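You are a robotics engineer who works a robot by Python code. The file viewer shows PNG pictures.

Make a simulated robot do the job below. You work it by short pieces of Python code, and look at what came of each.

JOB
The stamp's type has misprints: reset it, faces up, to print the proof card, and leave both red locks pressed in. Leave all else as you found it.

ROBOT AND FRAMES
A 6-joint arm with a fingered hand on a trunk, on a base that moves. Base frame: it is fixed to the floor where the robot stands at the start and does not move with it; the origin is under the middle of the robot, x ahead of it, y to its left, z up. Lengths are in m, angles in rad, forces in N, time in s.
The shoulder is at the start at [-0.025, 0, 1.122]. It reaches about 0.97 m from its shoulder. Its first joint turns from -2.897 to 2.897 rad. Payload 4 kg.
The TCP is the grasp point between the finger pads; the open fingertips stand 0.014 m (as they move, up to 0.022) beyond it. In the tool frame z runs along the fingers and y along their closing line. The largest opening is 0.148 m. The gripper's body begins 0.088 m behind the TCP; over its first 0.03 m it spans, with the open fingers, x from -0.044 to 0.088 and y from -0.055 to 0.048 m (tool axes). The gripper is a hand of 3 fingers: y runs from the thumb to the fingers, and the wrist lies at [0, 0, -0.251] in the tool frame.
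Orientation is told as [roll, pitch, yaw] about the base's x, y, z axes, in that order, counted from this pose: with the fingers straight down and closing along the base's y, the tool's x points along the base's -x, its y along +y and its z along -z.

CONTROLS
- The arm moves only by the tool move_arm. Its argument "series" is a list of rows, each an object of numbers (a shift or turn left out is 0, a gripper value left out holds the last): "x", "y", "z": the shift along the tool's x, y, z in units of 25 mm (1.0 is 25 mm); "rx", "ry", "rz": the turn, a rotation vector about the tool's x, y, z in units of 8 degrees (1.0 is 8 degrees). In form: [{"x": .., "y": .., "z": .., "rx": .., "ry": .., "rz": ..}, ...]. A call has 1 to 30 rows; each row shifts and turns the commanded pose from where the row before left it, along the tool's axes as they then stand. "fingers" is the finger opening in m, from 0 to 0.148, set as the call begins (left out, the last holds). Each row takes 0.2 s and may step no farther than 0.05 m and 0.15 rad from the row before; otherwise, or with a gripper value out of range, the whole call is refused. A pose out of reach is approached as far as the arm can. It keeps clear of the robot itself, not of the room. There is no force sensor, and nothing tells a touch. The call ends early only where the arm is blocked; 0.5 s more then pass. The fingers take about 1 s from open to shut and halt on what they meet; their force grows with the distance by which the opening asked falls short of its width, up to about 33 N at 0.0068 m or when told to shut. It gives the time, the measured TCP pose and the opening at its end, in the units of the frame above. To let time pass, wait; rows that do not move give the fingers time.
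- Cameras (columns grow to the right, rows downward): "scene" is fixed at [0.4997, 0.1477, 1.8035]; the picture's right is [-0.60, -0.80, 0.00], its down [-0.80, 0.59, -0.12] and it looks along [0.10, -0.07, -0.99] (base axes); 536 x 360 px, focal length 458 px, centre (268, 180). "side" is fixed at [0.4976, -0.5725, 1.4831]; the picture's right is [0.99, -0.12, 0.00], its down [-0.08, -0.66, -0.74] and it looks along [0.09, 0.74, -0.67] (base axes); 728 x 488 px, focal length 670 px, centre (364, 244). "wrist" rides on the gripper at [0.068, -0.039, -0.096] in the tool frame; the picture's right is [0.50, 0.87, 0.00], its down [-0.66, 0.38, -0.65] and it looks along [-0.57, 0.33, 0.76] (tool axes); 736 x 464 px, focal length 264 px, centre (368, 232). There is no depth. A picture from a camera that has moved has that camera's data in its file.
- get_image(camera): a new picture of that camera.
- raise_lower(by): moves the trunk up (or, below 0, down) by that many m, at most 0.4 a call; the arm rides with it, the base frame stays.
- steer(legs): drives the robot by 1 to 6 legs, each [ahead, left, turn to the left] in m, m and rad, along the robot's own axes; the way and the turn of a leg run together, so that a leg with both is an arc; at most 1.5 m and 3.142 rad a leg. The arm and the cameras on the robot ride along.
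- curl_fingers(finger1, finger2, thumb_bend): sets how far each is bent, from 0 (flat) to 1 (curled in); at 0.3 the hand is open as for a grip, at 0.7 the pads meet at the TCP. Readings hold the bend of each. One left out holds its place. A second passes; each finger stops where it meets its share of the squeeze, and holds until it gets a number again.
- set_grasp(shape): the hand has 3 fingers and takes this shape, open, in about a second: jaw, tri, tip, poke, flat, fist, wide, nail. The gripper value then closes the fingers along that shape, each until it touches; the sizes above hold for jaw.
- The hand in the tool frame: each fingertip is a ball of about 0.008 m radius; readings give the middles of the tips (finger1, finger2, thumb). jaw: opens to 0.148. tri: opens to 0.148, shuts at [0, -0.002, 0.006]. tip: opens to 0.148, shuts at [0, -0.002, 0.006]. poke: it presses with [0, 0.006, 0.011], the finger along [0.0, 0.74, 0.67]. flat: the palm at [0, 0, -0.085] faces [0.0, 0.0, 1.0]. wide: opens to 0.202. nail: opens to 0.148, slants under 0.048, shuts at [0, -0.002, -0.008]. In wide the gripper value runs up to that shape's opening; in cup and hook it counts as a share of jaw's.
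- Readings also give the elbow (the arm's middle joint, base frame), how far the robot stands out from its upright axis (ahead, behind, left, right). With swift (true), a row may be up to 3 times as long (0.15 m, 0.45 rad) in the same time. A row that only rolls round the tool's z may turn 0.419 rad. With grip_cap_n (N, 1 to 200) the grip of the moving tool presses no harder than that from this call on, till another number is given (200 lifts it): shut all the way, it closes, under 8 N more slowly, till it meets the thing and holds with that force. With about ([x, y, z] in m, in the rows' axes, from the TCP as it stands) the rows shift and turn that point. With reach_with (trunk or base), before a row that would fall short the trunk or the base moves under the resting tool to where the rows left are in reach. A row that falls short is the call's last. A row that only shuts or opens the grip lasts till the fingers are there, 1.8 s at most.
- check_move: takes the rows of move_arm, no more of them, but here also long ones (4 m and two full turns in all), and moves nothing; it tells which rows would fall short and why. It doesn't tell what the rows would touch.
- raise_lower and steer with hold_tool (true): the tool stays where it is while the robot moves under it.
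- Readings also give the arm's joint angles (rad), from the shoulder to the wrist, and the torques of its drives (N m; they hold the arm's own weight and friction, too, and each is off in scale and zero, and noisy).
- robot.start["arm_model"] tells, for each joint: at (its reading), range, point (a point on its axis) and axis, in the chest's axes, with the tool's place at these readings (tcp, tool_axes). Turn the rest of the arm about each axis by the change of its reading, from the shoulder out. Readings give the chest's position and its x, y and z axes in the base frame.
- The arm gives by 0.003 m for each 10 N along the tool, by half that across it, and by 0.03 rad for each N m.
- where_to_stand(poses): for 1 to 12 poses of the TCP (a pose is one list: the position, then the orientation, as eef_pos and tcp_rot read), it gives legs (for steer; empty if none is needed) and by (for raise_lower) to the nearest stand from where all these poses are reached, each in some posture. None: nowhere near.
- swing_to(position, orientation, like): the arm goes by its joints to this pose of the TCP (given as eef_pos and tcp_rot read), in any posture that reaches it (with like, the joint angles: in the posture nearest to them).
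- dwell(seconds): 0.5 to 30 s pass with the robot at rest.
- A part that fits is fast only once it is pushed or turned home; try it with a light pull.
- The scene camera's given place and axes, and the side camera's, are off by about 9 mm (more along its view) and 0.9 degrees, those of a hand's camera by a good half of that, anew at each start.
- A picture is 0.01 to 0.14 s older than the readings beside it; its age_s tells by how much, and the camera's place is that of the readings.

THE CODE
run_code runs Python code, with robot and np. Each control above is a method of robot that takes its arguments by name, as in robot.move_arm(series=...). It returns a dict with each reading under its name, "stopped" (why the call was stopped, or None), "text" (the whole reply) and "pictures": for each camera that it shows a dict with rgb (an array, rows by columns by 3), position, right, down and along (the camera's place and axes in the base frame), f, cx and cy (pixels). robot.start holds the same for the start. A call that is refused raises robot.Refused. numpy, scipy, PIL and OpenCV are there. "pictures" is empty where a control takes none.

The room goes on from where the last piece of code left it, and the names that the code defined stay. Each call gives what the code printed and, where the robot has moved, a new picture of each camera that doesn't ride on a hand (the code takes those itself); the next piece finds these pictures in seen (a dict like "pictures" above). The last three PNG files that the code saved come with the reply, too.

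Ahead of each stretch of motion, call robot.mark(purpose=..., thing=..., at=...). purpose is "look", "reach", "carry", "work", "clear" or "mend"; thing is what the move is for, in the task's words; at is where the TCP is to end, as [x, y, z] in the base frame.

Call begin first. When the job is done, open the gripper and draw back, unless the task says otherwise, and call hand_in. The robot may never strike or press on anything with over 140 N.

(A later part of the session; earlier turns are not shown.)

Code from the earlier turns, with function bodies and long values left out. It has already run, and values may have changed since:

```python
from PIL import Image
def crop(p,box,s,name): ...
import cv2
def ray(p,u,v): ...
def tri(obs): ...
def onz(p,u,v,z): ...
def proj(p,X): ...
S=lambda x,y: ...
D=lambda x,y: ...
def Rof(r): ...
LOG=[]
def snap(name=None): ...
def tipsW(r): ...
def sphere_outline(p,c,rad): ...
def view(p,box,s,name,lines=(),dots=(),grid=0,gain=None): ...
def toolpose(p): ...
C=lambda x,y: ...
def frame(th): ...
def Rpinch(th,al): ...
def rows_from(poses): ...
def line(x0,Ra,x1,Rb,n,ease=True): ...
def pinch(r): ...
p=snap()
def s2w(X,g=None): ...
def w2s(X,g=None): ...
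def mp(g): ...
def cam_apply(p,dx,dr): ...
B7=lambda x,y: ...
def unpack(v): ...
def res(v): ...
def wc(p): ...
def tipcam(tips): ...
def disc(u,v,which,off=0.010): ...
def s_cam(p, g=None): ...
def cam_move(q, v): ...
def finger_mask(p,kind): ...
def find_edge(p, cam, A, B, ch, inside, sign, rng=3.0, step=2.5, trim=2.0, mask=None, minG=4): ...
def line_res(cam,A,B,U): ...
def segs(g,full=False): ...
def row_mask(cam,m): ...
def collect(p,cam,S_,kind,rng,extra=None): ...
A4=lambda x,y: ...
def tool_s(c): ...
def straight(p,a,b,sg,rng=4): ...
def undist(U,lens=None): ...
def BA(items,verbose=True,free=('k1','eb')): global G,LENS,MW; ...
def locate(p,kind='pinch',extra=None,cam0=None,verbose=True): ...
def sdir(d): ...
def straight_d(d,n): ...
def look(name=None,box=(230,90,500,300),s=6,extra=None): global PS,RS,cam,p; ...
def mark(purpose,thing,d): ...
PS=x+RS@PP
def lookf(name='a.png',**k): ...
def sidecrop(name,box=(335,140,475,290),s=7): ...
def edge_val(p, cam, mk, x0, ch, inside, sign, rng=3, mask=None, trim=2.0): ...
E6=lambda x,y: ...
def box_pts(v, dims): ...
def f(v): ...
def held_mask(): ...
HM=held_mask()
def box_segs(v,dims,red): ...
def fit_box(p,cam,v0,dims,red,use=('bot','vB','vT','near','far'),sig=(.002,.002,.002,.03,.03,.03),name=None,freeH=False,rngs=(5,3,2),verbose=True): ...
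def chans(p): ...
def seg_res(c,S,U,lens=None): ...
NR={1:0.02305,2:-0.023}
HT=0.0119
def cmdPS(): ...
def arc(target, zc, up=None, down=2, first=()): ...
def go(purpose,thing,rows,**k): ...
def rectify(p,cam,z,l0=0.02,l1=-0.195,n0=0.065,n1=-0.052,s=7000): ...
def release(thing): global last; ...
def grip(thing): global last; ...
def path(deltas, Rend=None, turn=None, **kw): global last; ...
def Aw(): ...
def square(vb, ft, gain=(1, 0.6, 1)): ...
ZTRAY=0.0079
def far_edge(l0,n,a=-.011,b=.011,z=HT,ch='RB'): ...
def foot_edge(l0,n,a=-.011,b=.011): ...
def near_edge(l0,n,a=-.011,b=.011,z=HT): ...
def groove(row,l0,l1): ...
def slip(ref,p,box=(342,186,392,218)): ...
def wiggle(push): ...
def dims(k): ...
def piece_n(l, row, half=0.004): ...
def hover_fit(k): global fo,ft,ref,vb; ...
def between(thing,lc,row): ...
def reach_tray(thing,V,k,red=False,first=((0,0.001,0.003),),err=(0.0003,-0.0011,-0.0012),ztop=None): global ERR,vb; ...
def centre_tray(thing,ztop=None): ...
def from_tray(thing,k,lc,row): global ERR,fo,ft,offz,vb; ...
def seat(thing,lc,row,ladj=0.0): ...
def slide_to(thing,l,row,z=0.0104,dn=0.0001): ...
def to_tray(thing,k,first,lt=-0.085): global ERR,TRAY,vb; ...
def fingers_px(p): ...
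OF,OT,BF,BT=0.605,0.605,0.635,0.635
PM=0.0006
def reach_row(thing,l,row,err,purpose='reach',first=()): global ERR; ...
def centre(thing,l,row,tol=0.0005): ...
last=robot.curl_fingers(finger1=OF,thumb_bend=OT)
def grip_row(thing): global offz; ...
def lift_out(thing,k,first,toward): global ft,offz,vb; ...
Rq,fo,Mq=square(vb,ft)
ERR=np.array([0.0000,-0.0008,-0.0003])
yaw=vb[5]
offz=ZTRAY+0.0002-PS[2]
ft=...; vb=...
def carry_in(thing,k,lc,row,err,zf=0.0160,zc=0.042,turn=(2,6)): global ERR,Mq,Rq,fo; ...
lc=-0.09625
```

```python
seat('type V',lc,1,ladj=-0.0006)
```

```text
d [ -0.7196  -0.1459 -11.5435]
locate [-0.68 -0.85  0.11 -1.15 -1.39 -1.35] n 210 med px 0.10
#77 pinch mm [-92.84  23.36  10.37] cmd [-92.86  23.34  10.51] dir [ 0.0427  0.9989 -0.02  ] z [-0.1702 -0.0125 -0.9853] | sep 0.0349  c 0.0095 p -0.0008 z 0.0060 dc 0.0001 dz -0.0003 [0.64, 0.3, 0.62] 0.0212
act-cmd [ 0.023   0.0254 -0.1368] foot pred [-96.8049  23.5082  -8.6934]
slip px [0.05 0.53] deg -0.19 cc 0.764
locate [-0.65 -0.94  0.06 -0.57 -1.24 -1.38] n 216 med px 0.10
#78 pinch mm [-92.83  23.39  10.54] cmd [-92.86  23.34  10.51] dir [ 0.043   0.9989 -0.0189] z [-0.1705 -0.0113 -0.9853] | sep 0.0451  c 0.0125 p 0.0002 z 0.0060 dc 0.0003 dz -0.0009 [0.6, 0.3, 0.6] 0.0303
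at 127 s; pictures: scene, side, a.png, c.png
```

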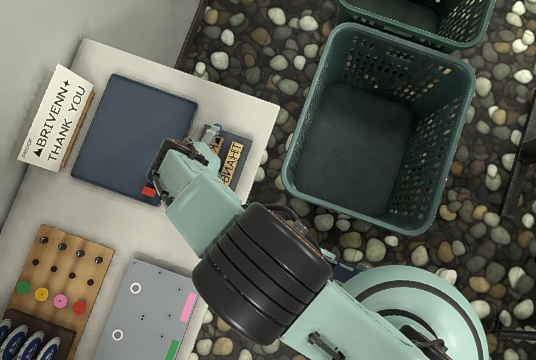

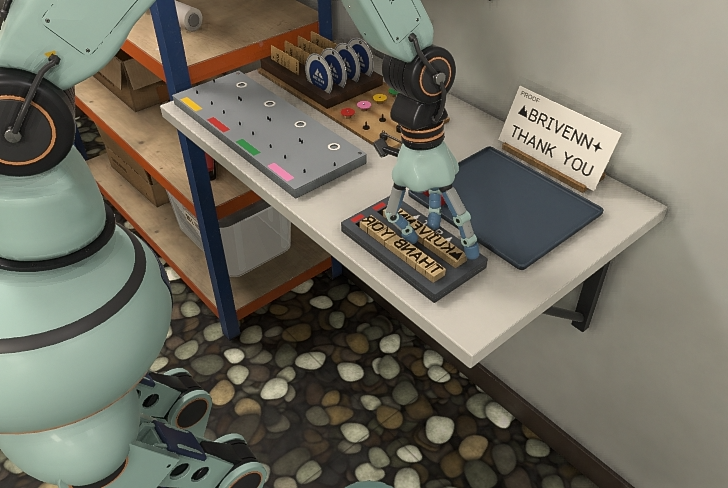

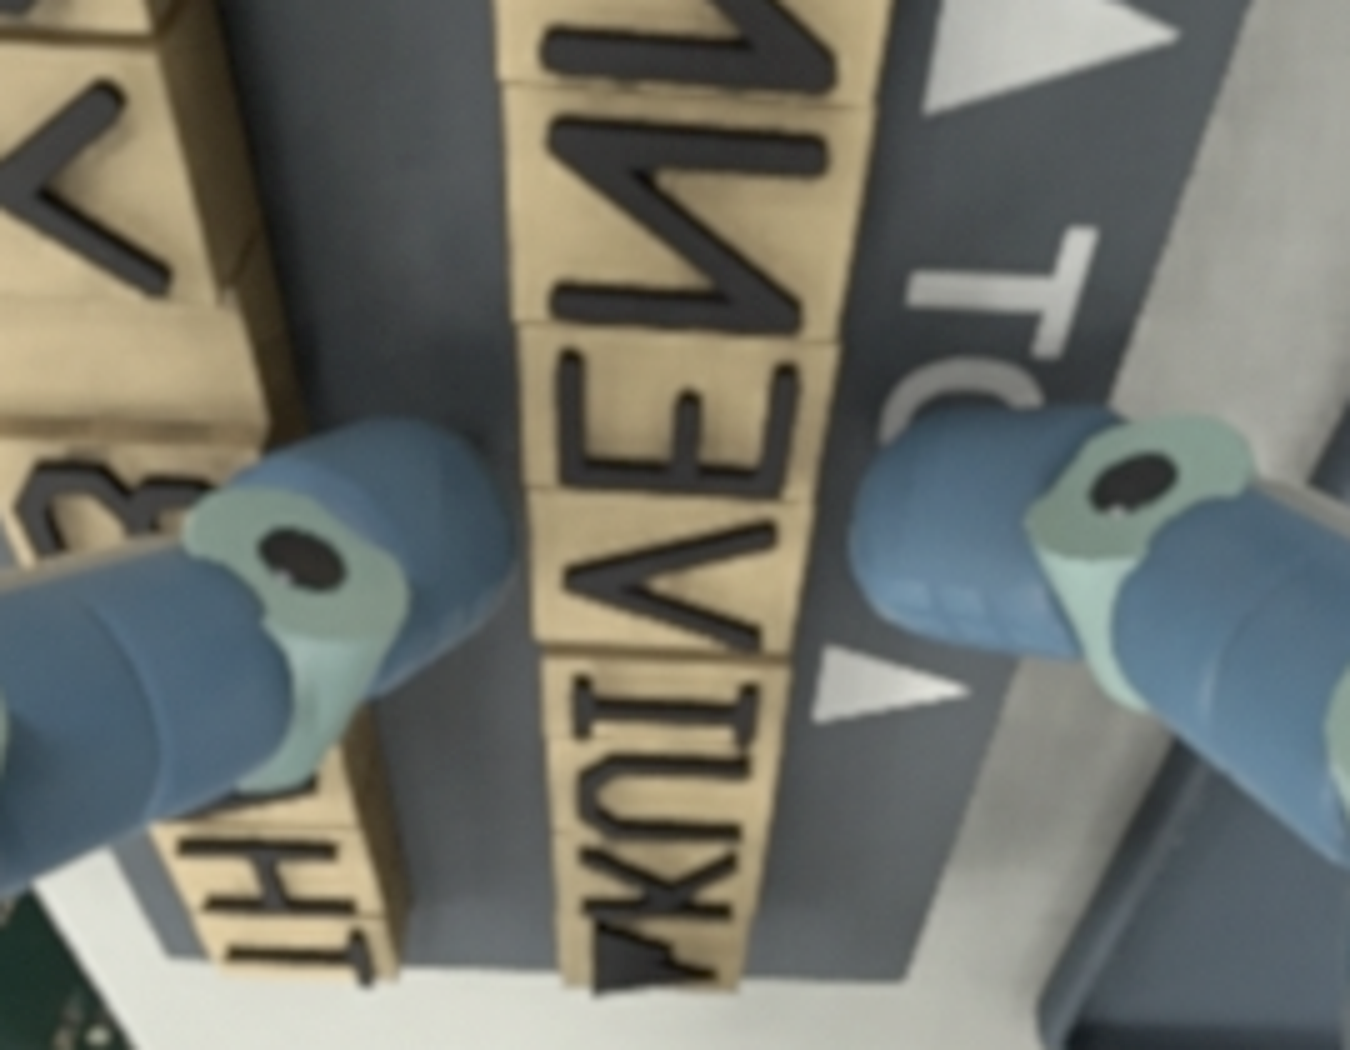

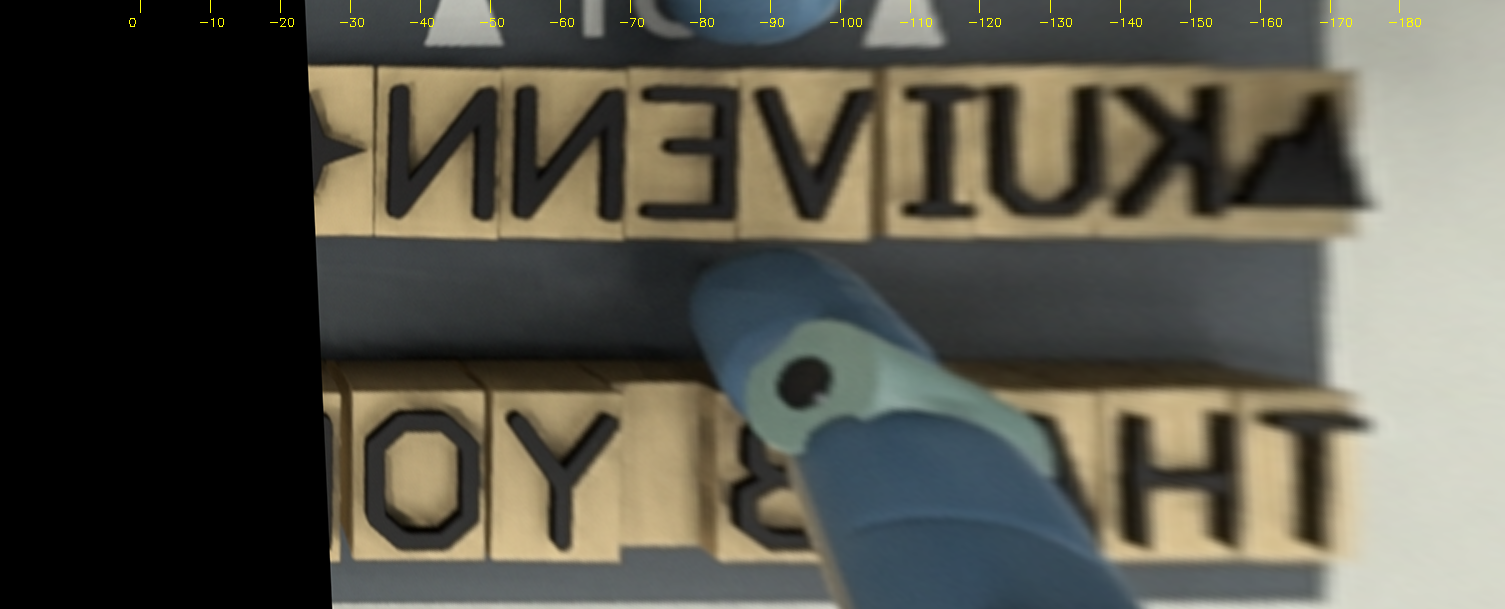

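```python
slide_to('type K',-0.1452,1,dn=-0.0005)
print(piece_n(-0.1452,1),fingers_px(p),last['gripper_width'])
```

```text
locate [-0.11  0.26  0.13  1.1  -0.94 -1.29] n 171 med px 0.07
#79 pinch mm [-144.36   21.36    9.69] cmd [-143.83   22.5    10.37] dir [-0.0044  1.      0.0015] z [-0.1687  0.0007 -0.9857] | sep 0.0451  c 0.0125 p 0.0002 z 0.0060 dc 0.0003 dz -0.0009 [0.6, 0.3, 0.6] 0.0306
act-cmd [-0.5337 -1.1359 -0.6723] off [-0.8377  1.6905  2.2057]
piece n (np.float64(11.27), 9) (np.float64(35.61), 9)
0.02344 [288.5 201.1 456.  186.7] 0.0306
at 128 s; pictures: scene, side, a.png, c.png
```

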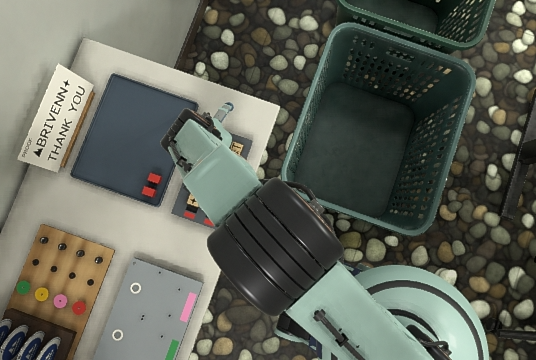

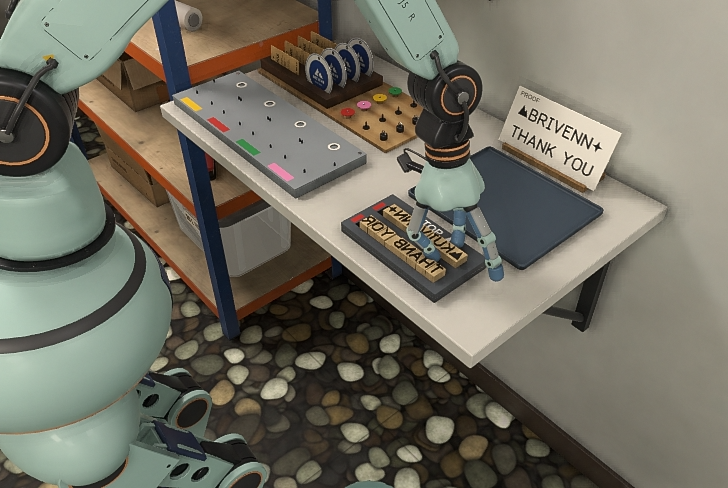

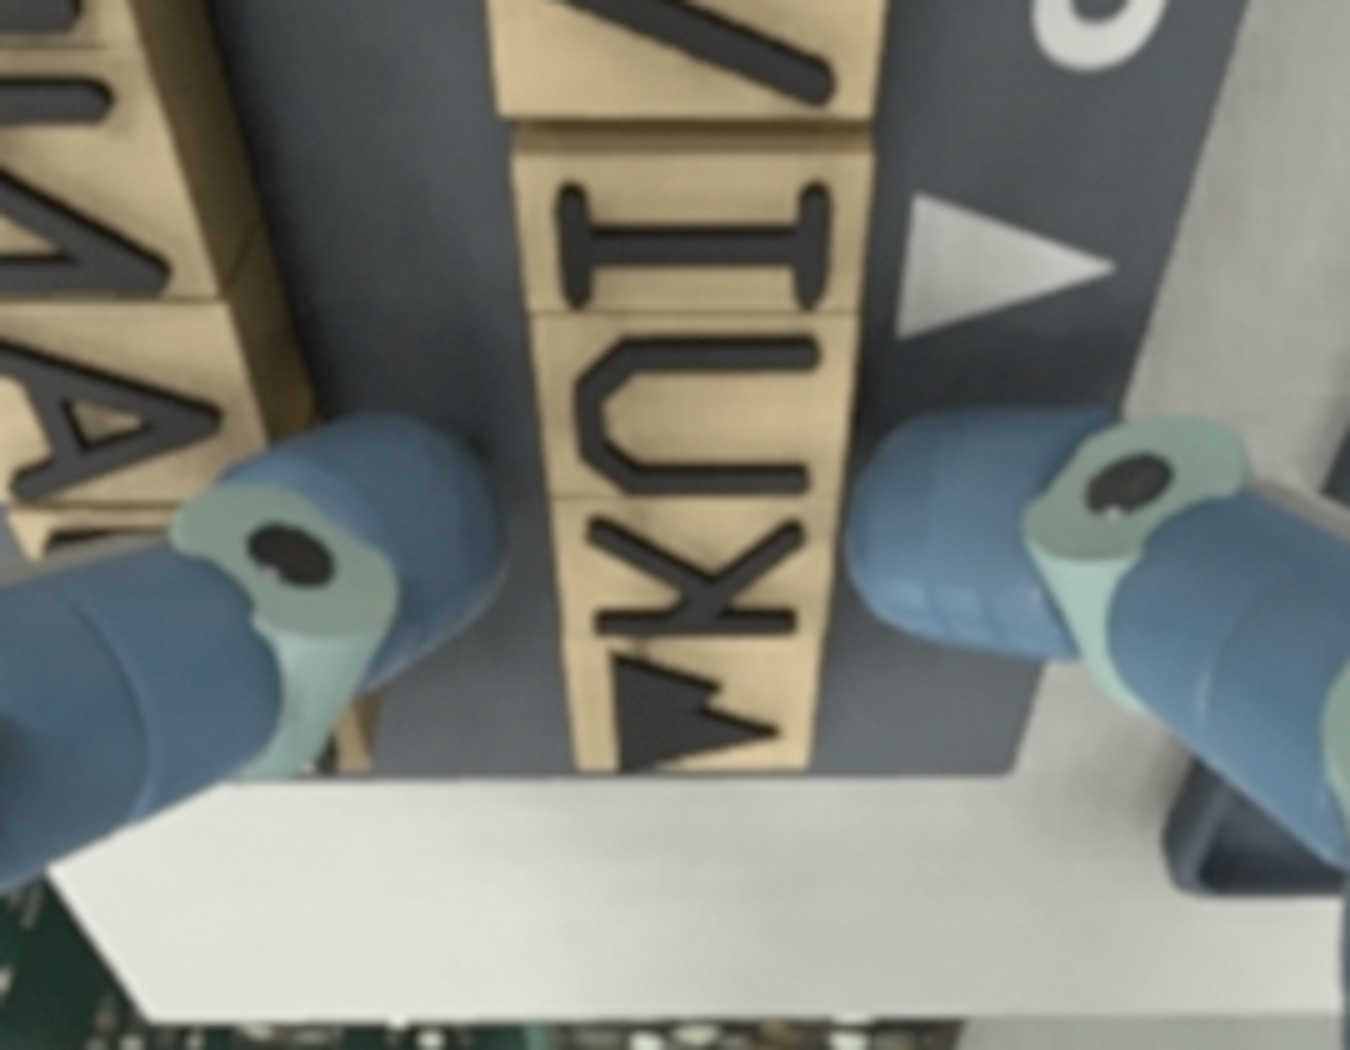

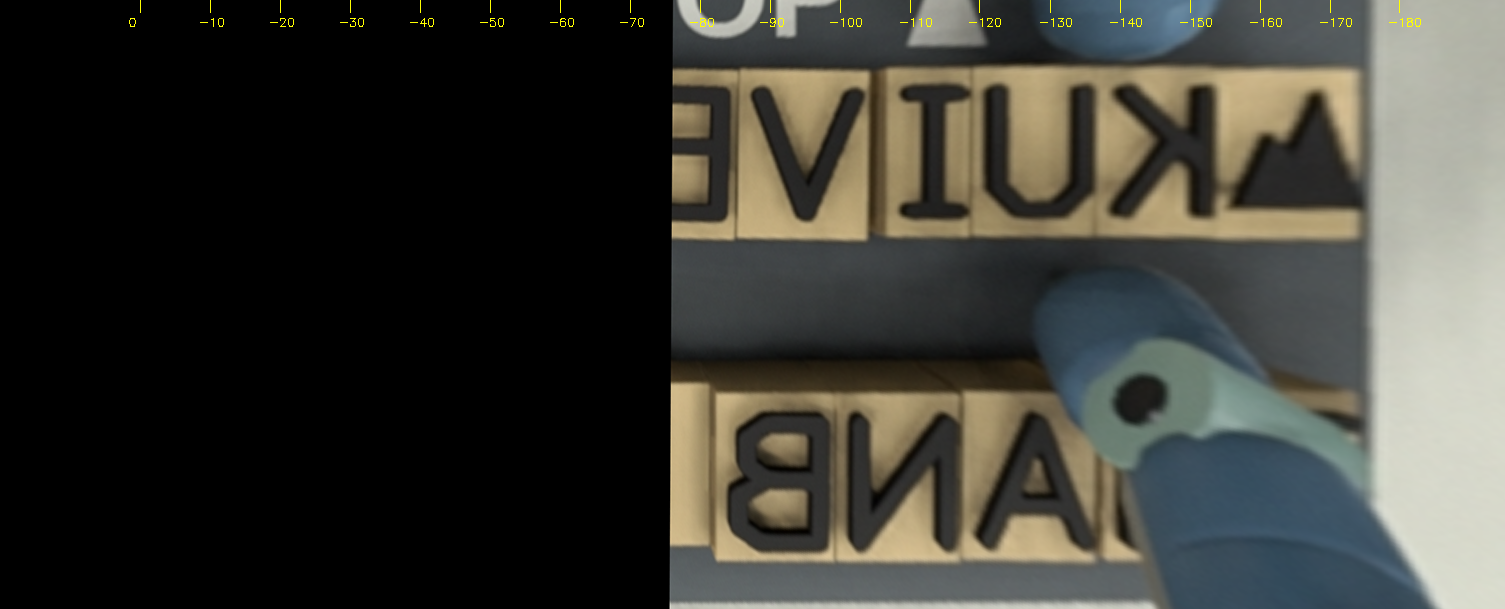

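```python
go('reach','type K',[np.array([0.0004,0.0012,0.0006])])
look(extra=HM);print((PS-cmdPS())*1000)
if abs(PS[1]-0.02265)<0.00055:
    grip_row('type K')
```

```text
locate [ 0.87 -1.23 -0.86  1.23 -0.6   0.52] n 171 med px 0.08
#80 pinch mm [-143.79   22.68   11.02] cmd [-143.43   23.7    10.97] dir [-0.0031  1.      0.0022] z [-0.1712  0.0017 -0.9852] | sep 0.0451  c 0.0125 p 0.0002 z 0.0060 dc 0.0003 dz -0.0009 [0.6, 0.3, 0.6] 0.0306
[-0.3657 -1.0113  0.0498]
locate [ 0.94 -1.28 -0.77  1.17 -0.91  0.58] n 171 med px 0.08
#81 pinch mm [-143.41   22.39   11.04] cmd [-143.43   23.7    10.97] dir [-0.0032  1.      0.002 ] z [-0.1705  0.0014 -0.9854] | sep 0.0348  c 0.0103 p 0.0006 z 0.0058 dc -0.0003 dz 0.0008 [0.63, 0.3, 0.63] 0.0214
[302.8 206.8 442.6 192.7]
at 130 s; pictures: scene, side, a.png
```

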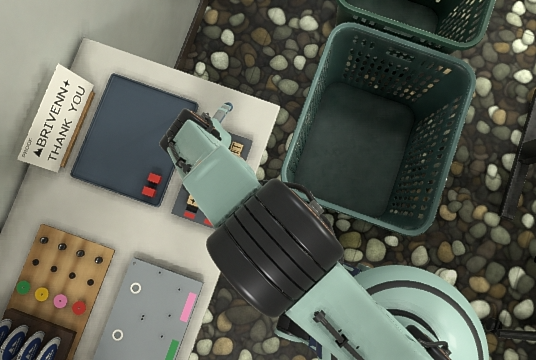

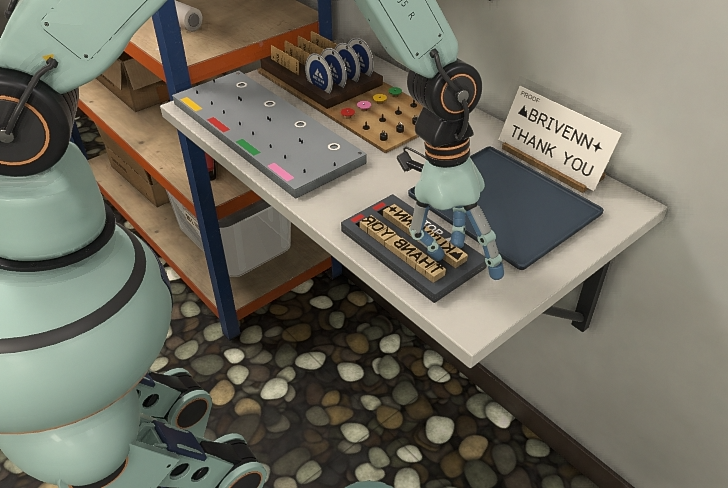

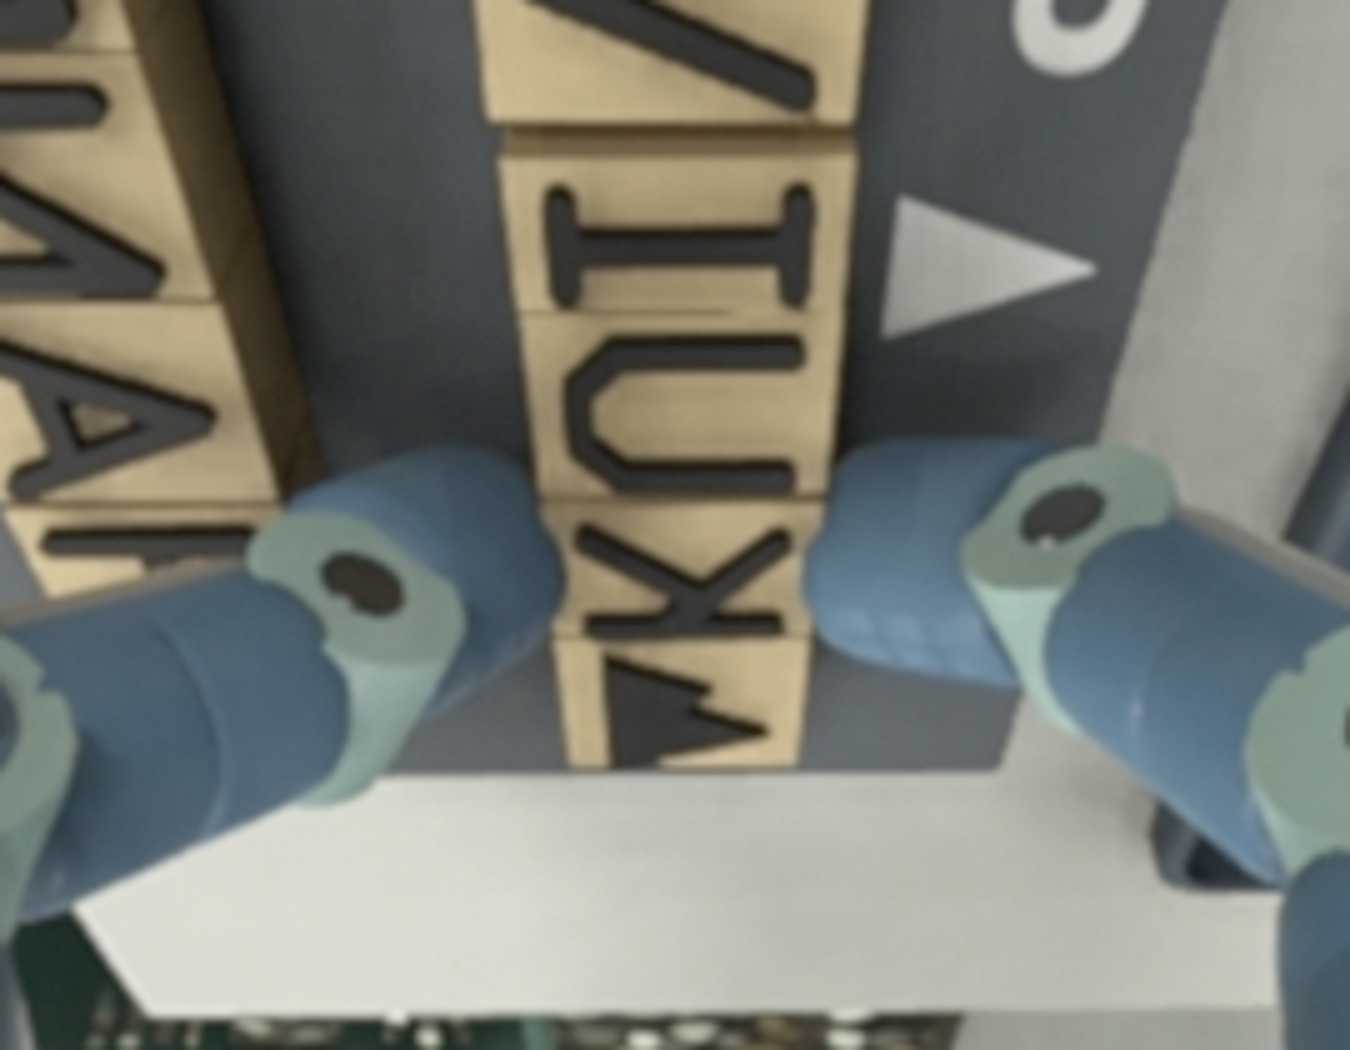

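```python
def lift_out(thing,k,first,toward):
    global vb,ft,offz
    f=[np.array(r) for r in first];e=f[-1]*[1,1,0];t=np.array(toward,float)
    go('carry',thing,f+[e+[0,0,0.013],e+[0,0,0.025],e+t*0.4+[0,0,0.030],e+t+[0,0,0.031]])
    look(extra=HM)
    vb,ft=fit_box(p,cam,np.r_[PS+[-.0028,PM,offz],0,0,0],dims(k),False,sig=(.002,.002,.0005,.04,.04,.04),name='b.png',use=('bot','vB','vT','near'),rngs=(4,3,2));print('off',(vb[:3]-PS)*1000,offz,last['gripper_width'])
    Image.fromarray(rectify(p,cam,HT,n0=0.045,n1=-0.042)).save('c.png')
    assert np.abs(vb[3:]).max()<0.15 and abs(vb[1]-PS[1])<0.002,'not held'
    offz=vb[2]-PS[2]
w=[np.array(r)+[0,-0.0003,0] for r in wiggle(0.0058)]
lift_out('type K','K',w,(0.012,0.026,0))
```

```text
locate [-1.53  0.03 -1.29 -0.1   1.15 -2.44] n 116 med px 0.08
#82 pinch mm [-127.67   49.03   41.69] cmd [-127.33   49.4    41.97] dir [-0.0026  1.     -0.0003] z [-0.1736 -0.0008 -0.9848] | sep 0.0361  c 0.0108 p -0.0004 z 0.0057 dc -0.0009 dz -0.0013 [0.63, 0.3, 0.63] 0.0214
Traceback (most recent call last):
  File "code84", line 11, in <module>
    lift_out('type K','K',w,(0.012,0.026,0))
    ~~~~~~~~^^^^^^^^^^^^^^^^^^^^^^^^^^^^^^^^
  File "code84", line 6, in lift_out
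    vb,ft=fit_box(p,cam,np.r_[PS+[-.0028,PM,offz],0,0,0],dims(k),False,sig=(.002,.002,.0005,.04,.04,.04),name='b.png',use=('bot','vB','vT','near'),rngs=(4,3,2));print('off',(vb[:3]-PS)*1000,offz,last['gripper_width'])
          ~~~~~~~^^^^^^^^^^^^^^^^^^^^^^^^^^^^^^^^^^^^^^^^^^^^^^^^^^^^^^^^^^^^^^^^^^^^^^^^^^^^^^^^^^^^^^^^^^^^^^^^^^^^^^^^^^^^^^^^^^^^^^^^^^^^^^^^^^^^^^^^^^^^^^^
  File "code25", line 20, in fit_box
    s=least_squares(f,v,x_scale=.001);v=s.x
  File "code25", line 19, in f
    return np.r_[np.concatenate(r),(v-pr)/sg]
                 ~~~~~~~~~~~~~~^^^
ValueError: need at least one array to concatenate
at 132 s; pictures: scene, side
```

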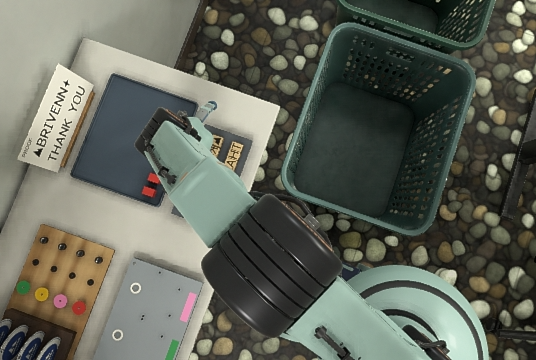

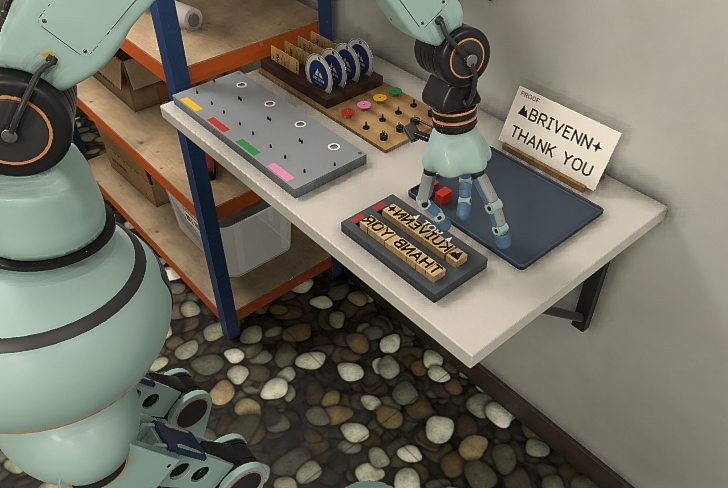

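```python
Image.fromarray(cv2.resize(p['rgb'],None,fx=2,fy=2,interpolation=cv2.INTER_CUBIC)).save('a.png')
Image.fromarray(rectify(p,cam,HT,n0=0.045,n1=-0.042)).save('c.png')
sidecrop('b.png')
print(fingers_px(p),last['bend'],last['gripper_width'])
```

```text
[302.  206.  442.  191.8] [0.63, 0.3, 0.63] 0.0214
at 132 s; pictures: a.png, c.png, b.png
```

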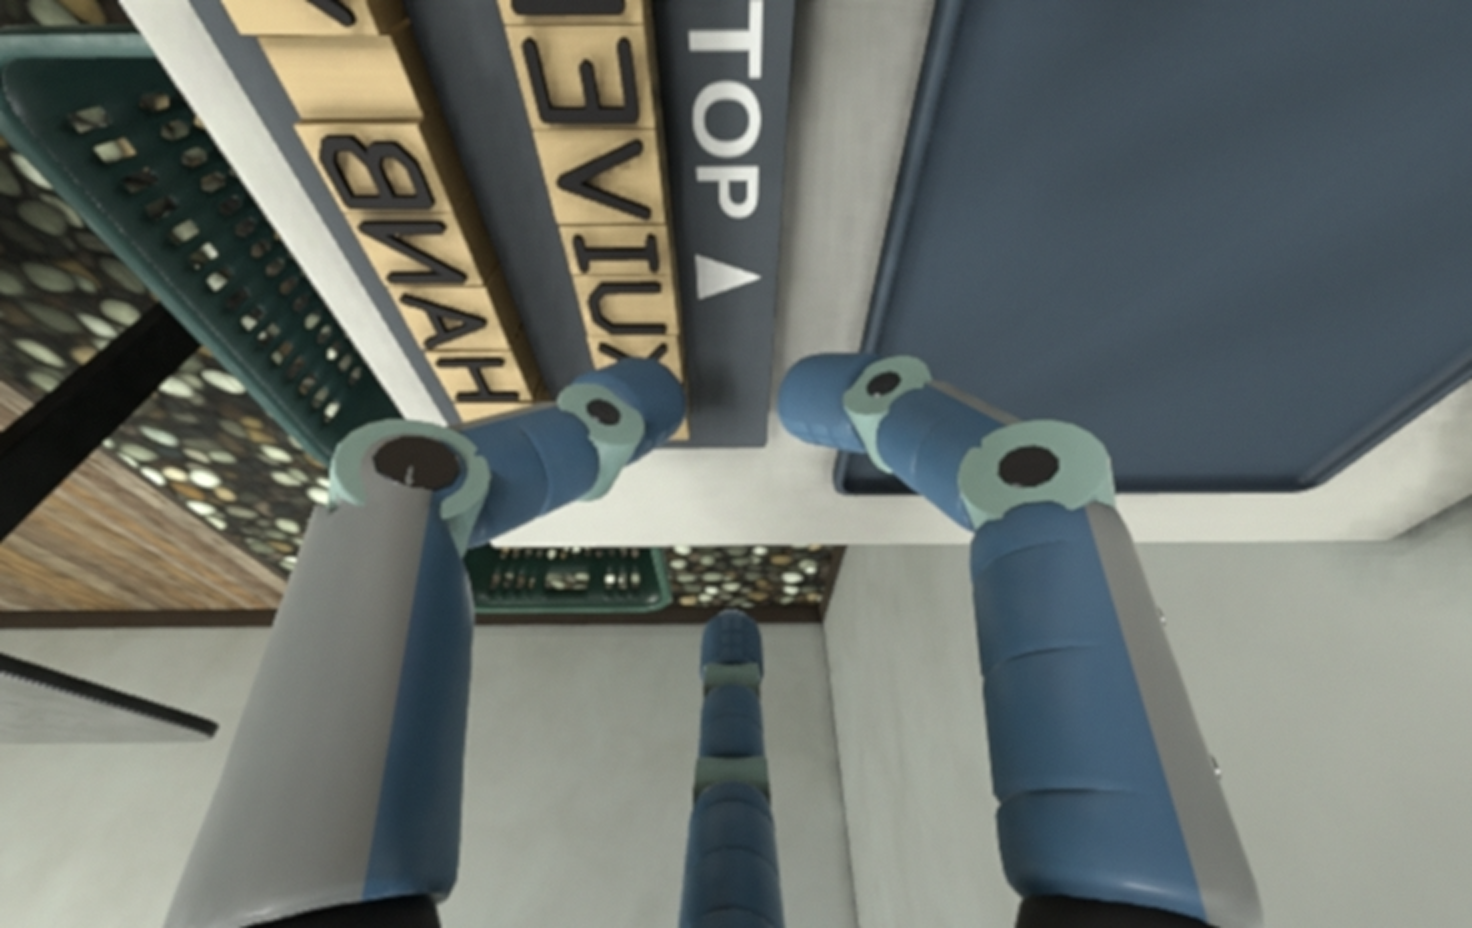

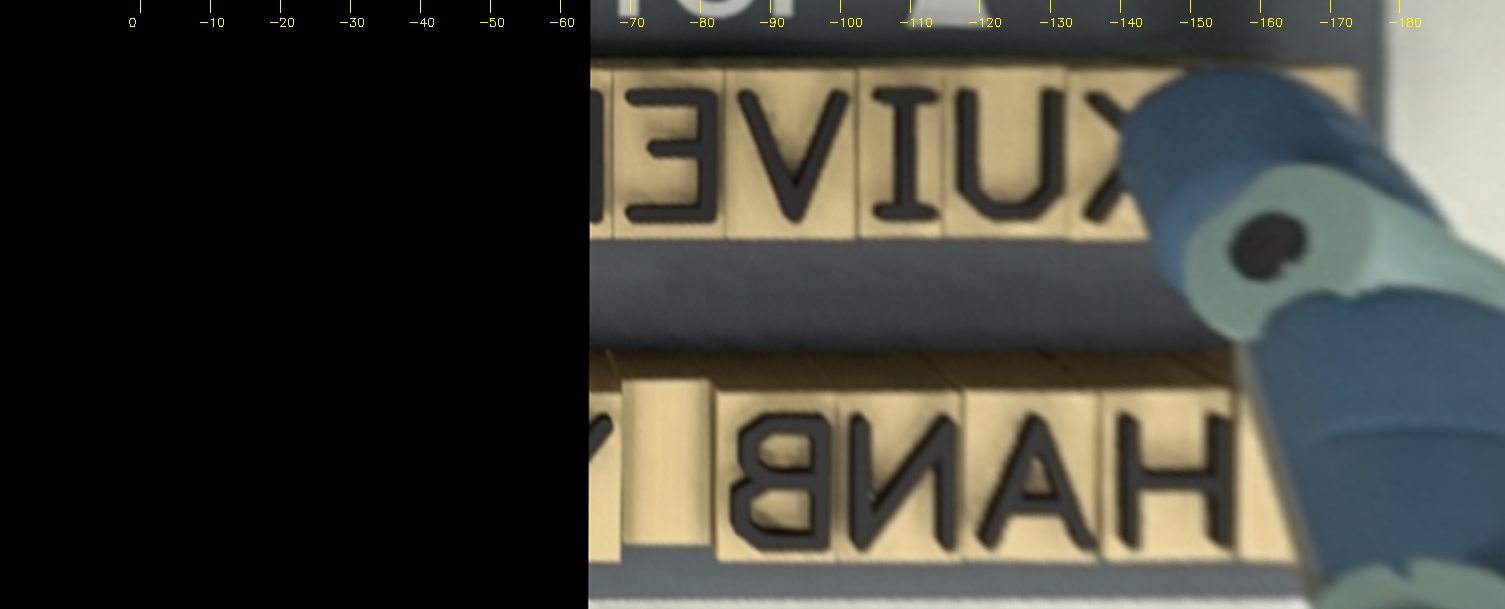

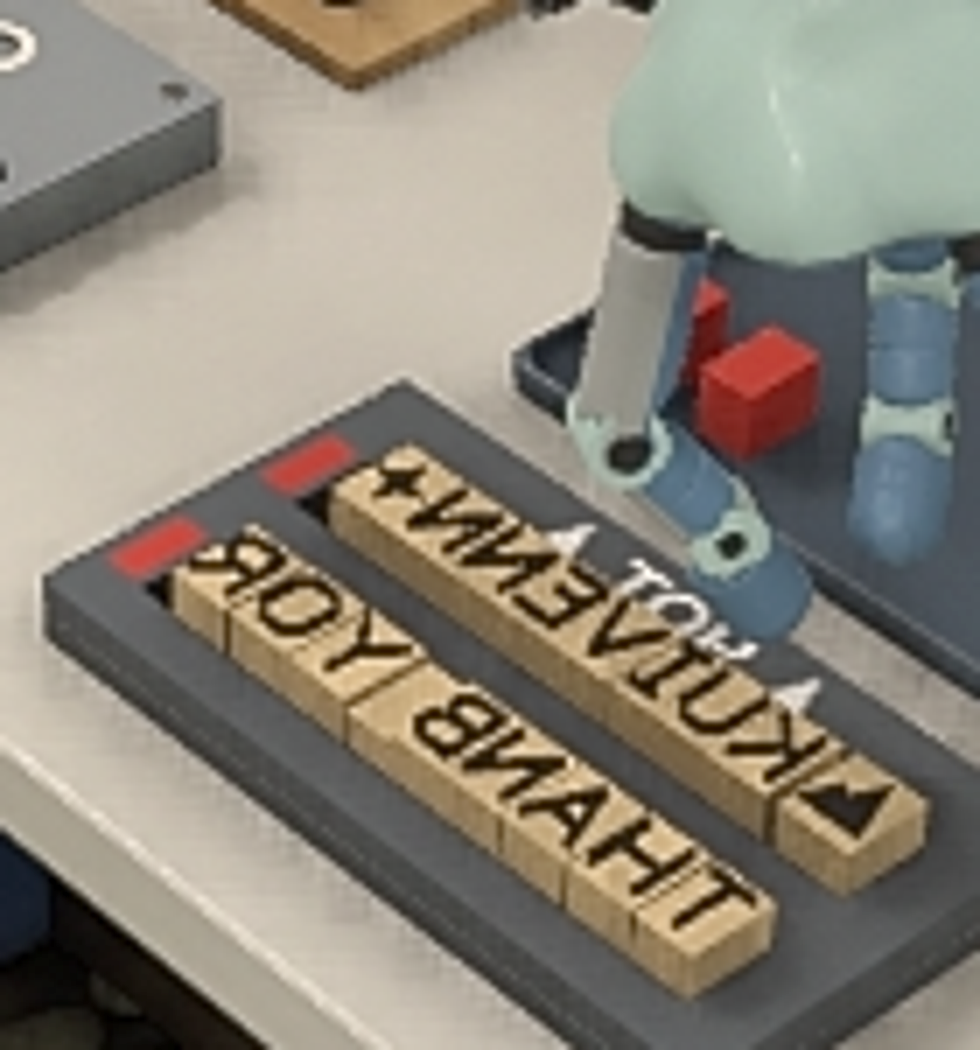

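```python
print('K near',edge_val(p,cam,lambda x:((x,NR[1]-.011,HT),(x,NR[1]+.011,HT)),-0.1325,'R',(-0.14,NR[1],HT),1,trim=1.))
mark('mend','type K',np.zeros(3));last=robot.curl_fingers(finger1=OF,thumb_bend=OT)
reach_row('type K',-0.1410,1,[-0.0001,-0.0007,0.0002],purpose='mend')
print(piece_n(-0.1410,1),last['gripper_width'])
```

```text
K near (np.float64(-132.39), 24)
locate [ 0.28 -1.43 -0.36  1.45  0.5  -0.61] n 157 med px 0.08
#83 pinch mm [-139.45   22.55    9.98] cmd [-139.5    23.15   10.4 ] dir [-0.0037  1.      0.0017] z [-0.1697  0.001  -0.9855] | sep 0.0458  c 0.0134 p -0.0000 z 0.0061 dc -0.0006 dz 0.0004 [0.6, 0.3, 0.6] 0.0312
act-cmd [ 0.0515 -0.5956 -0.4161] off [-1.5515  0.4956  1.9161] [288.  200.7 455.9 186.3]
piece n (np.float64(10.94), 8) (np.float64(35.18), 8)
0.023059999999999997 0.0312
at 134 s; pictures: scene, side, a.png, c.png
```

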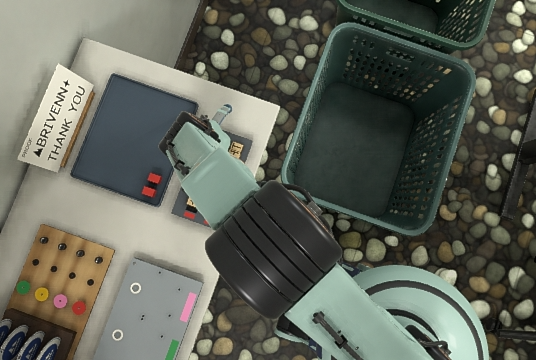

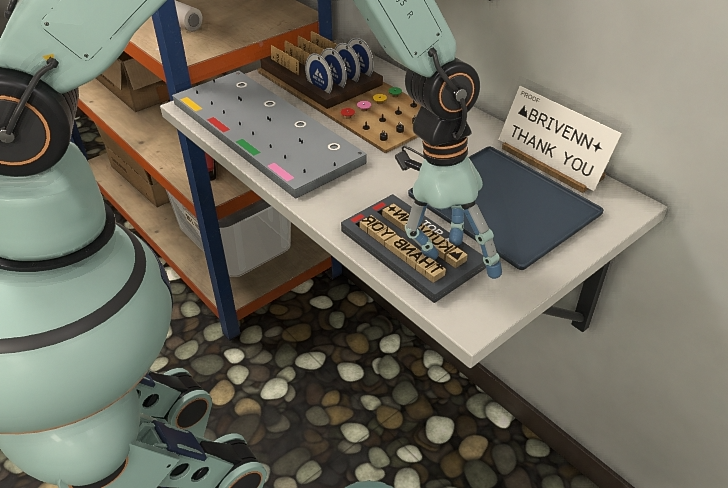

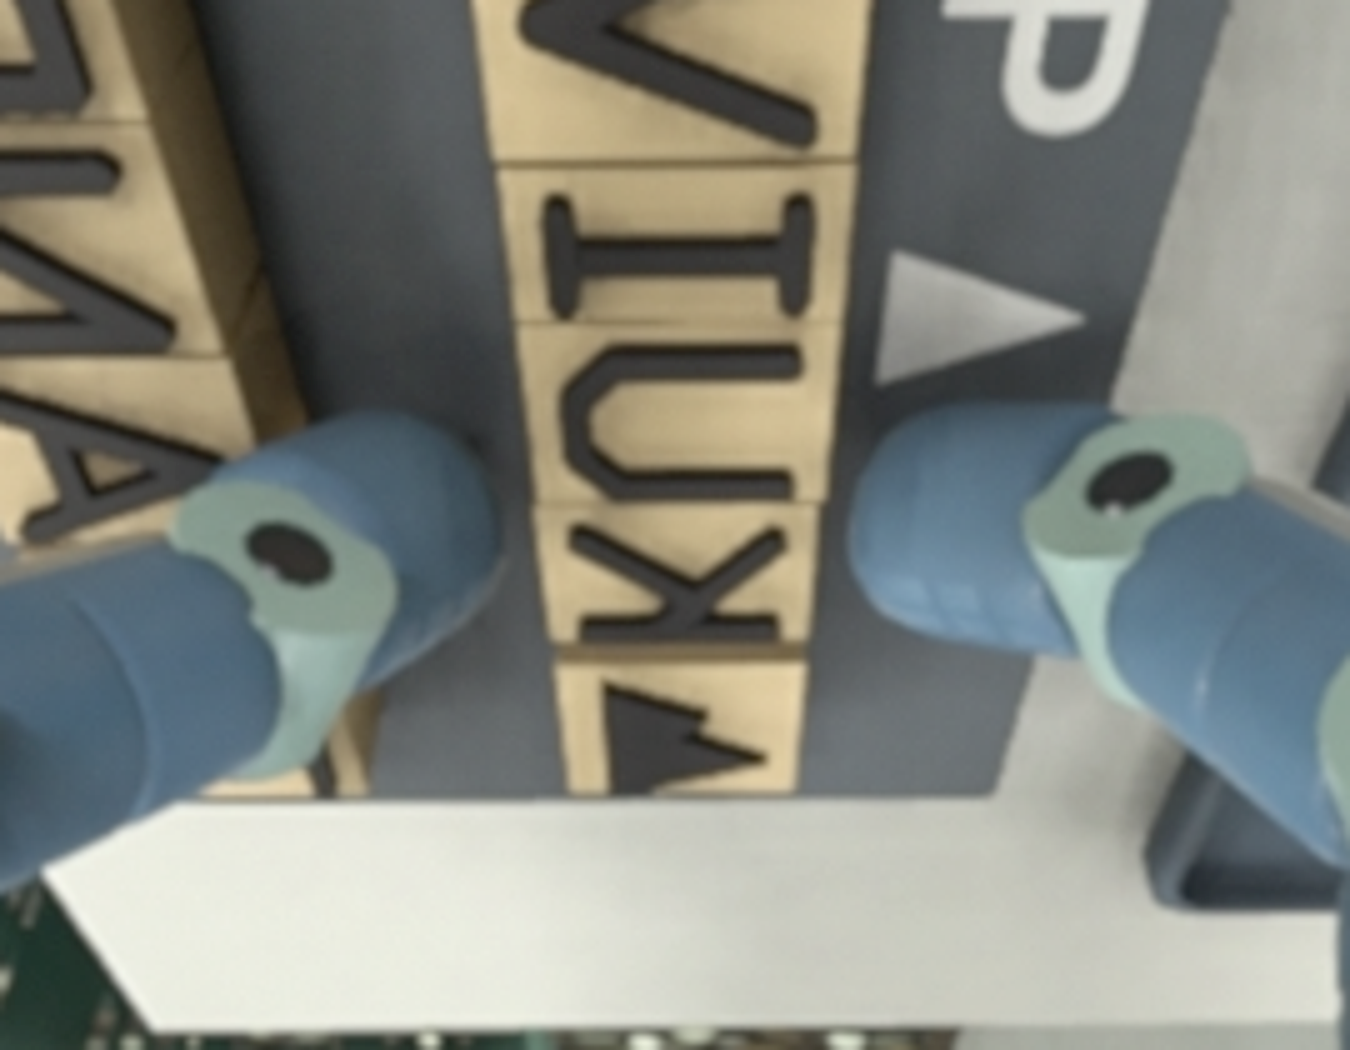

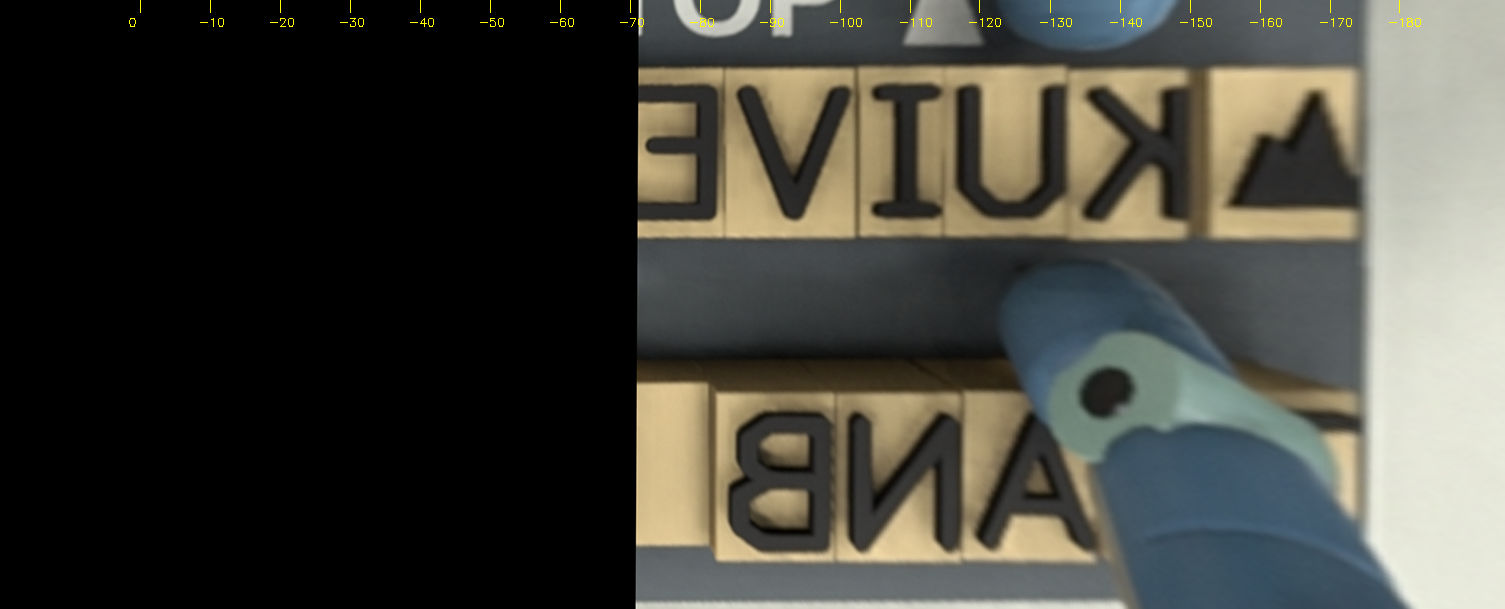

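```python
grip_row('type K');print(last['gripper_width'],offz)
Image.fromarray(rectify(p,cam,HT,n0=0.045,n1=-0.042)).save('c.png')
```

```text
locate [ 0.2  -1.17 -0.45 -0.24  0.94 -0.73] n 156 med px 0.07
#84 pinch mm [-139.58   22.75   10.15] cmd [-139.5    23.15   10.4 ] dir [-0.0035  1.      0.0006] z [-0.1703 -0.     -0.9854] | sep 0.0355  c 0.0099 p 0.0005 z 0.0053 dc -0.0023 dz 0.0009 [0.63, 0.3, 0.62] 0.0213
[300.4 206.3 442.3 193.8]
0.0213 0.001548238232479755
at 135 s; pictures: scene, side, a.png, c.png
```

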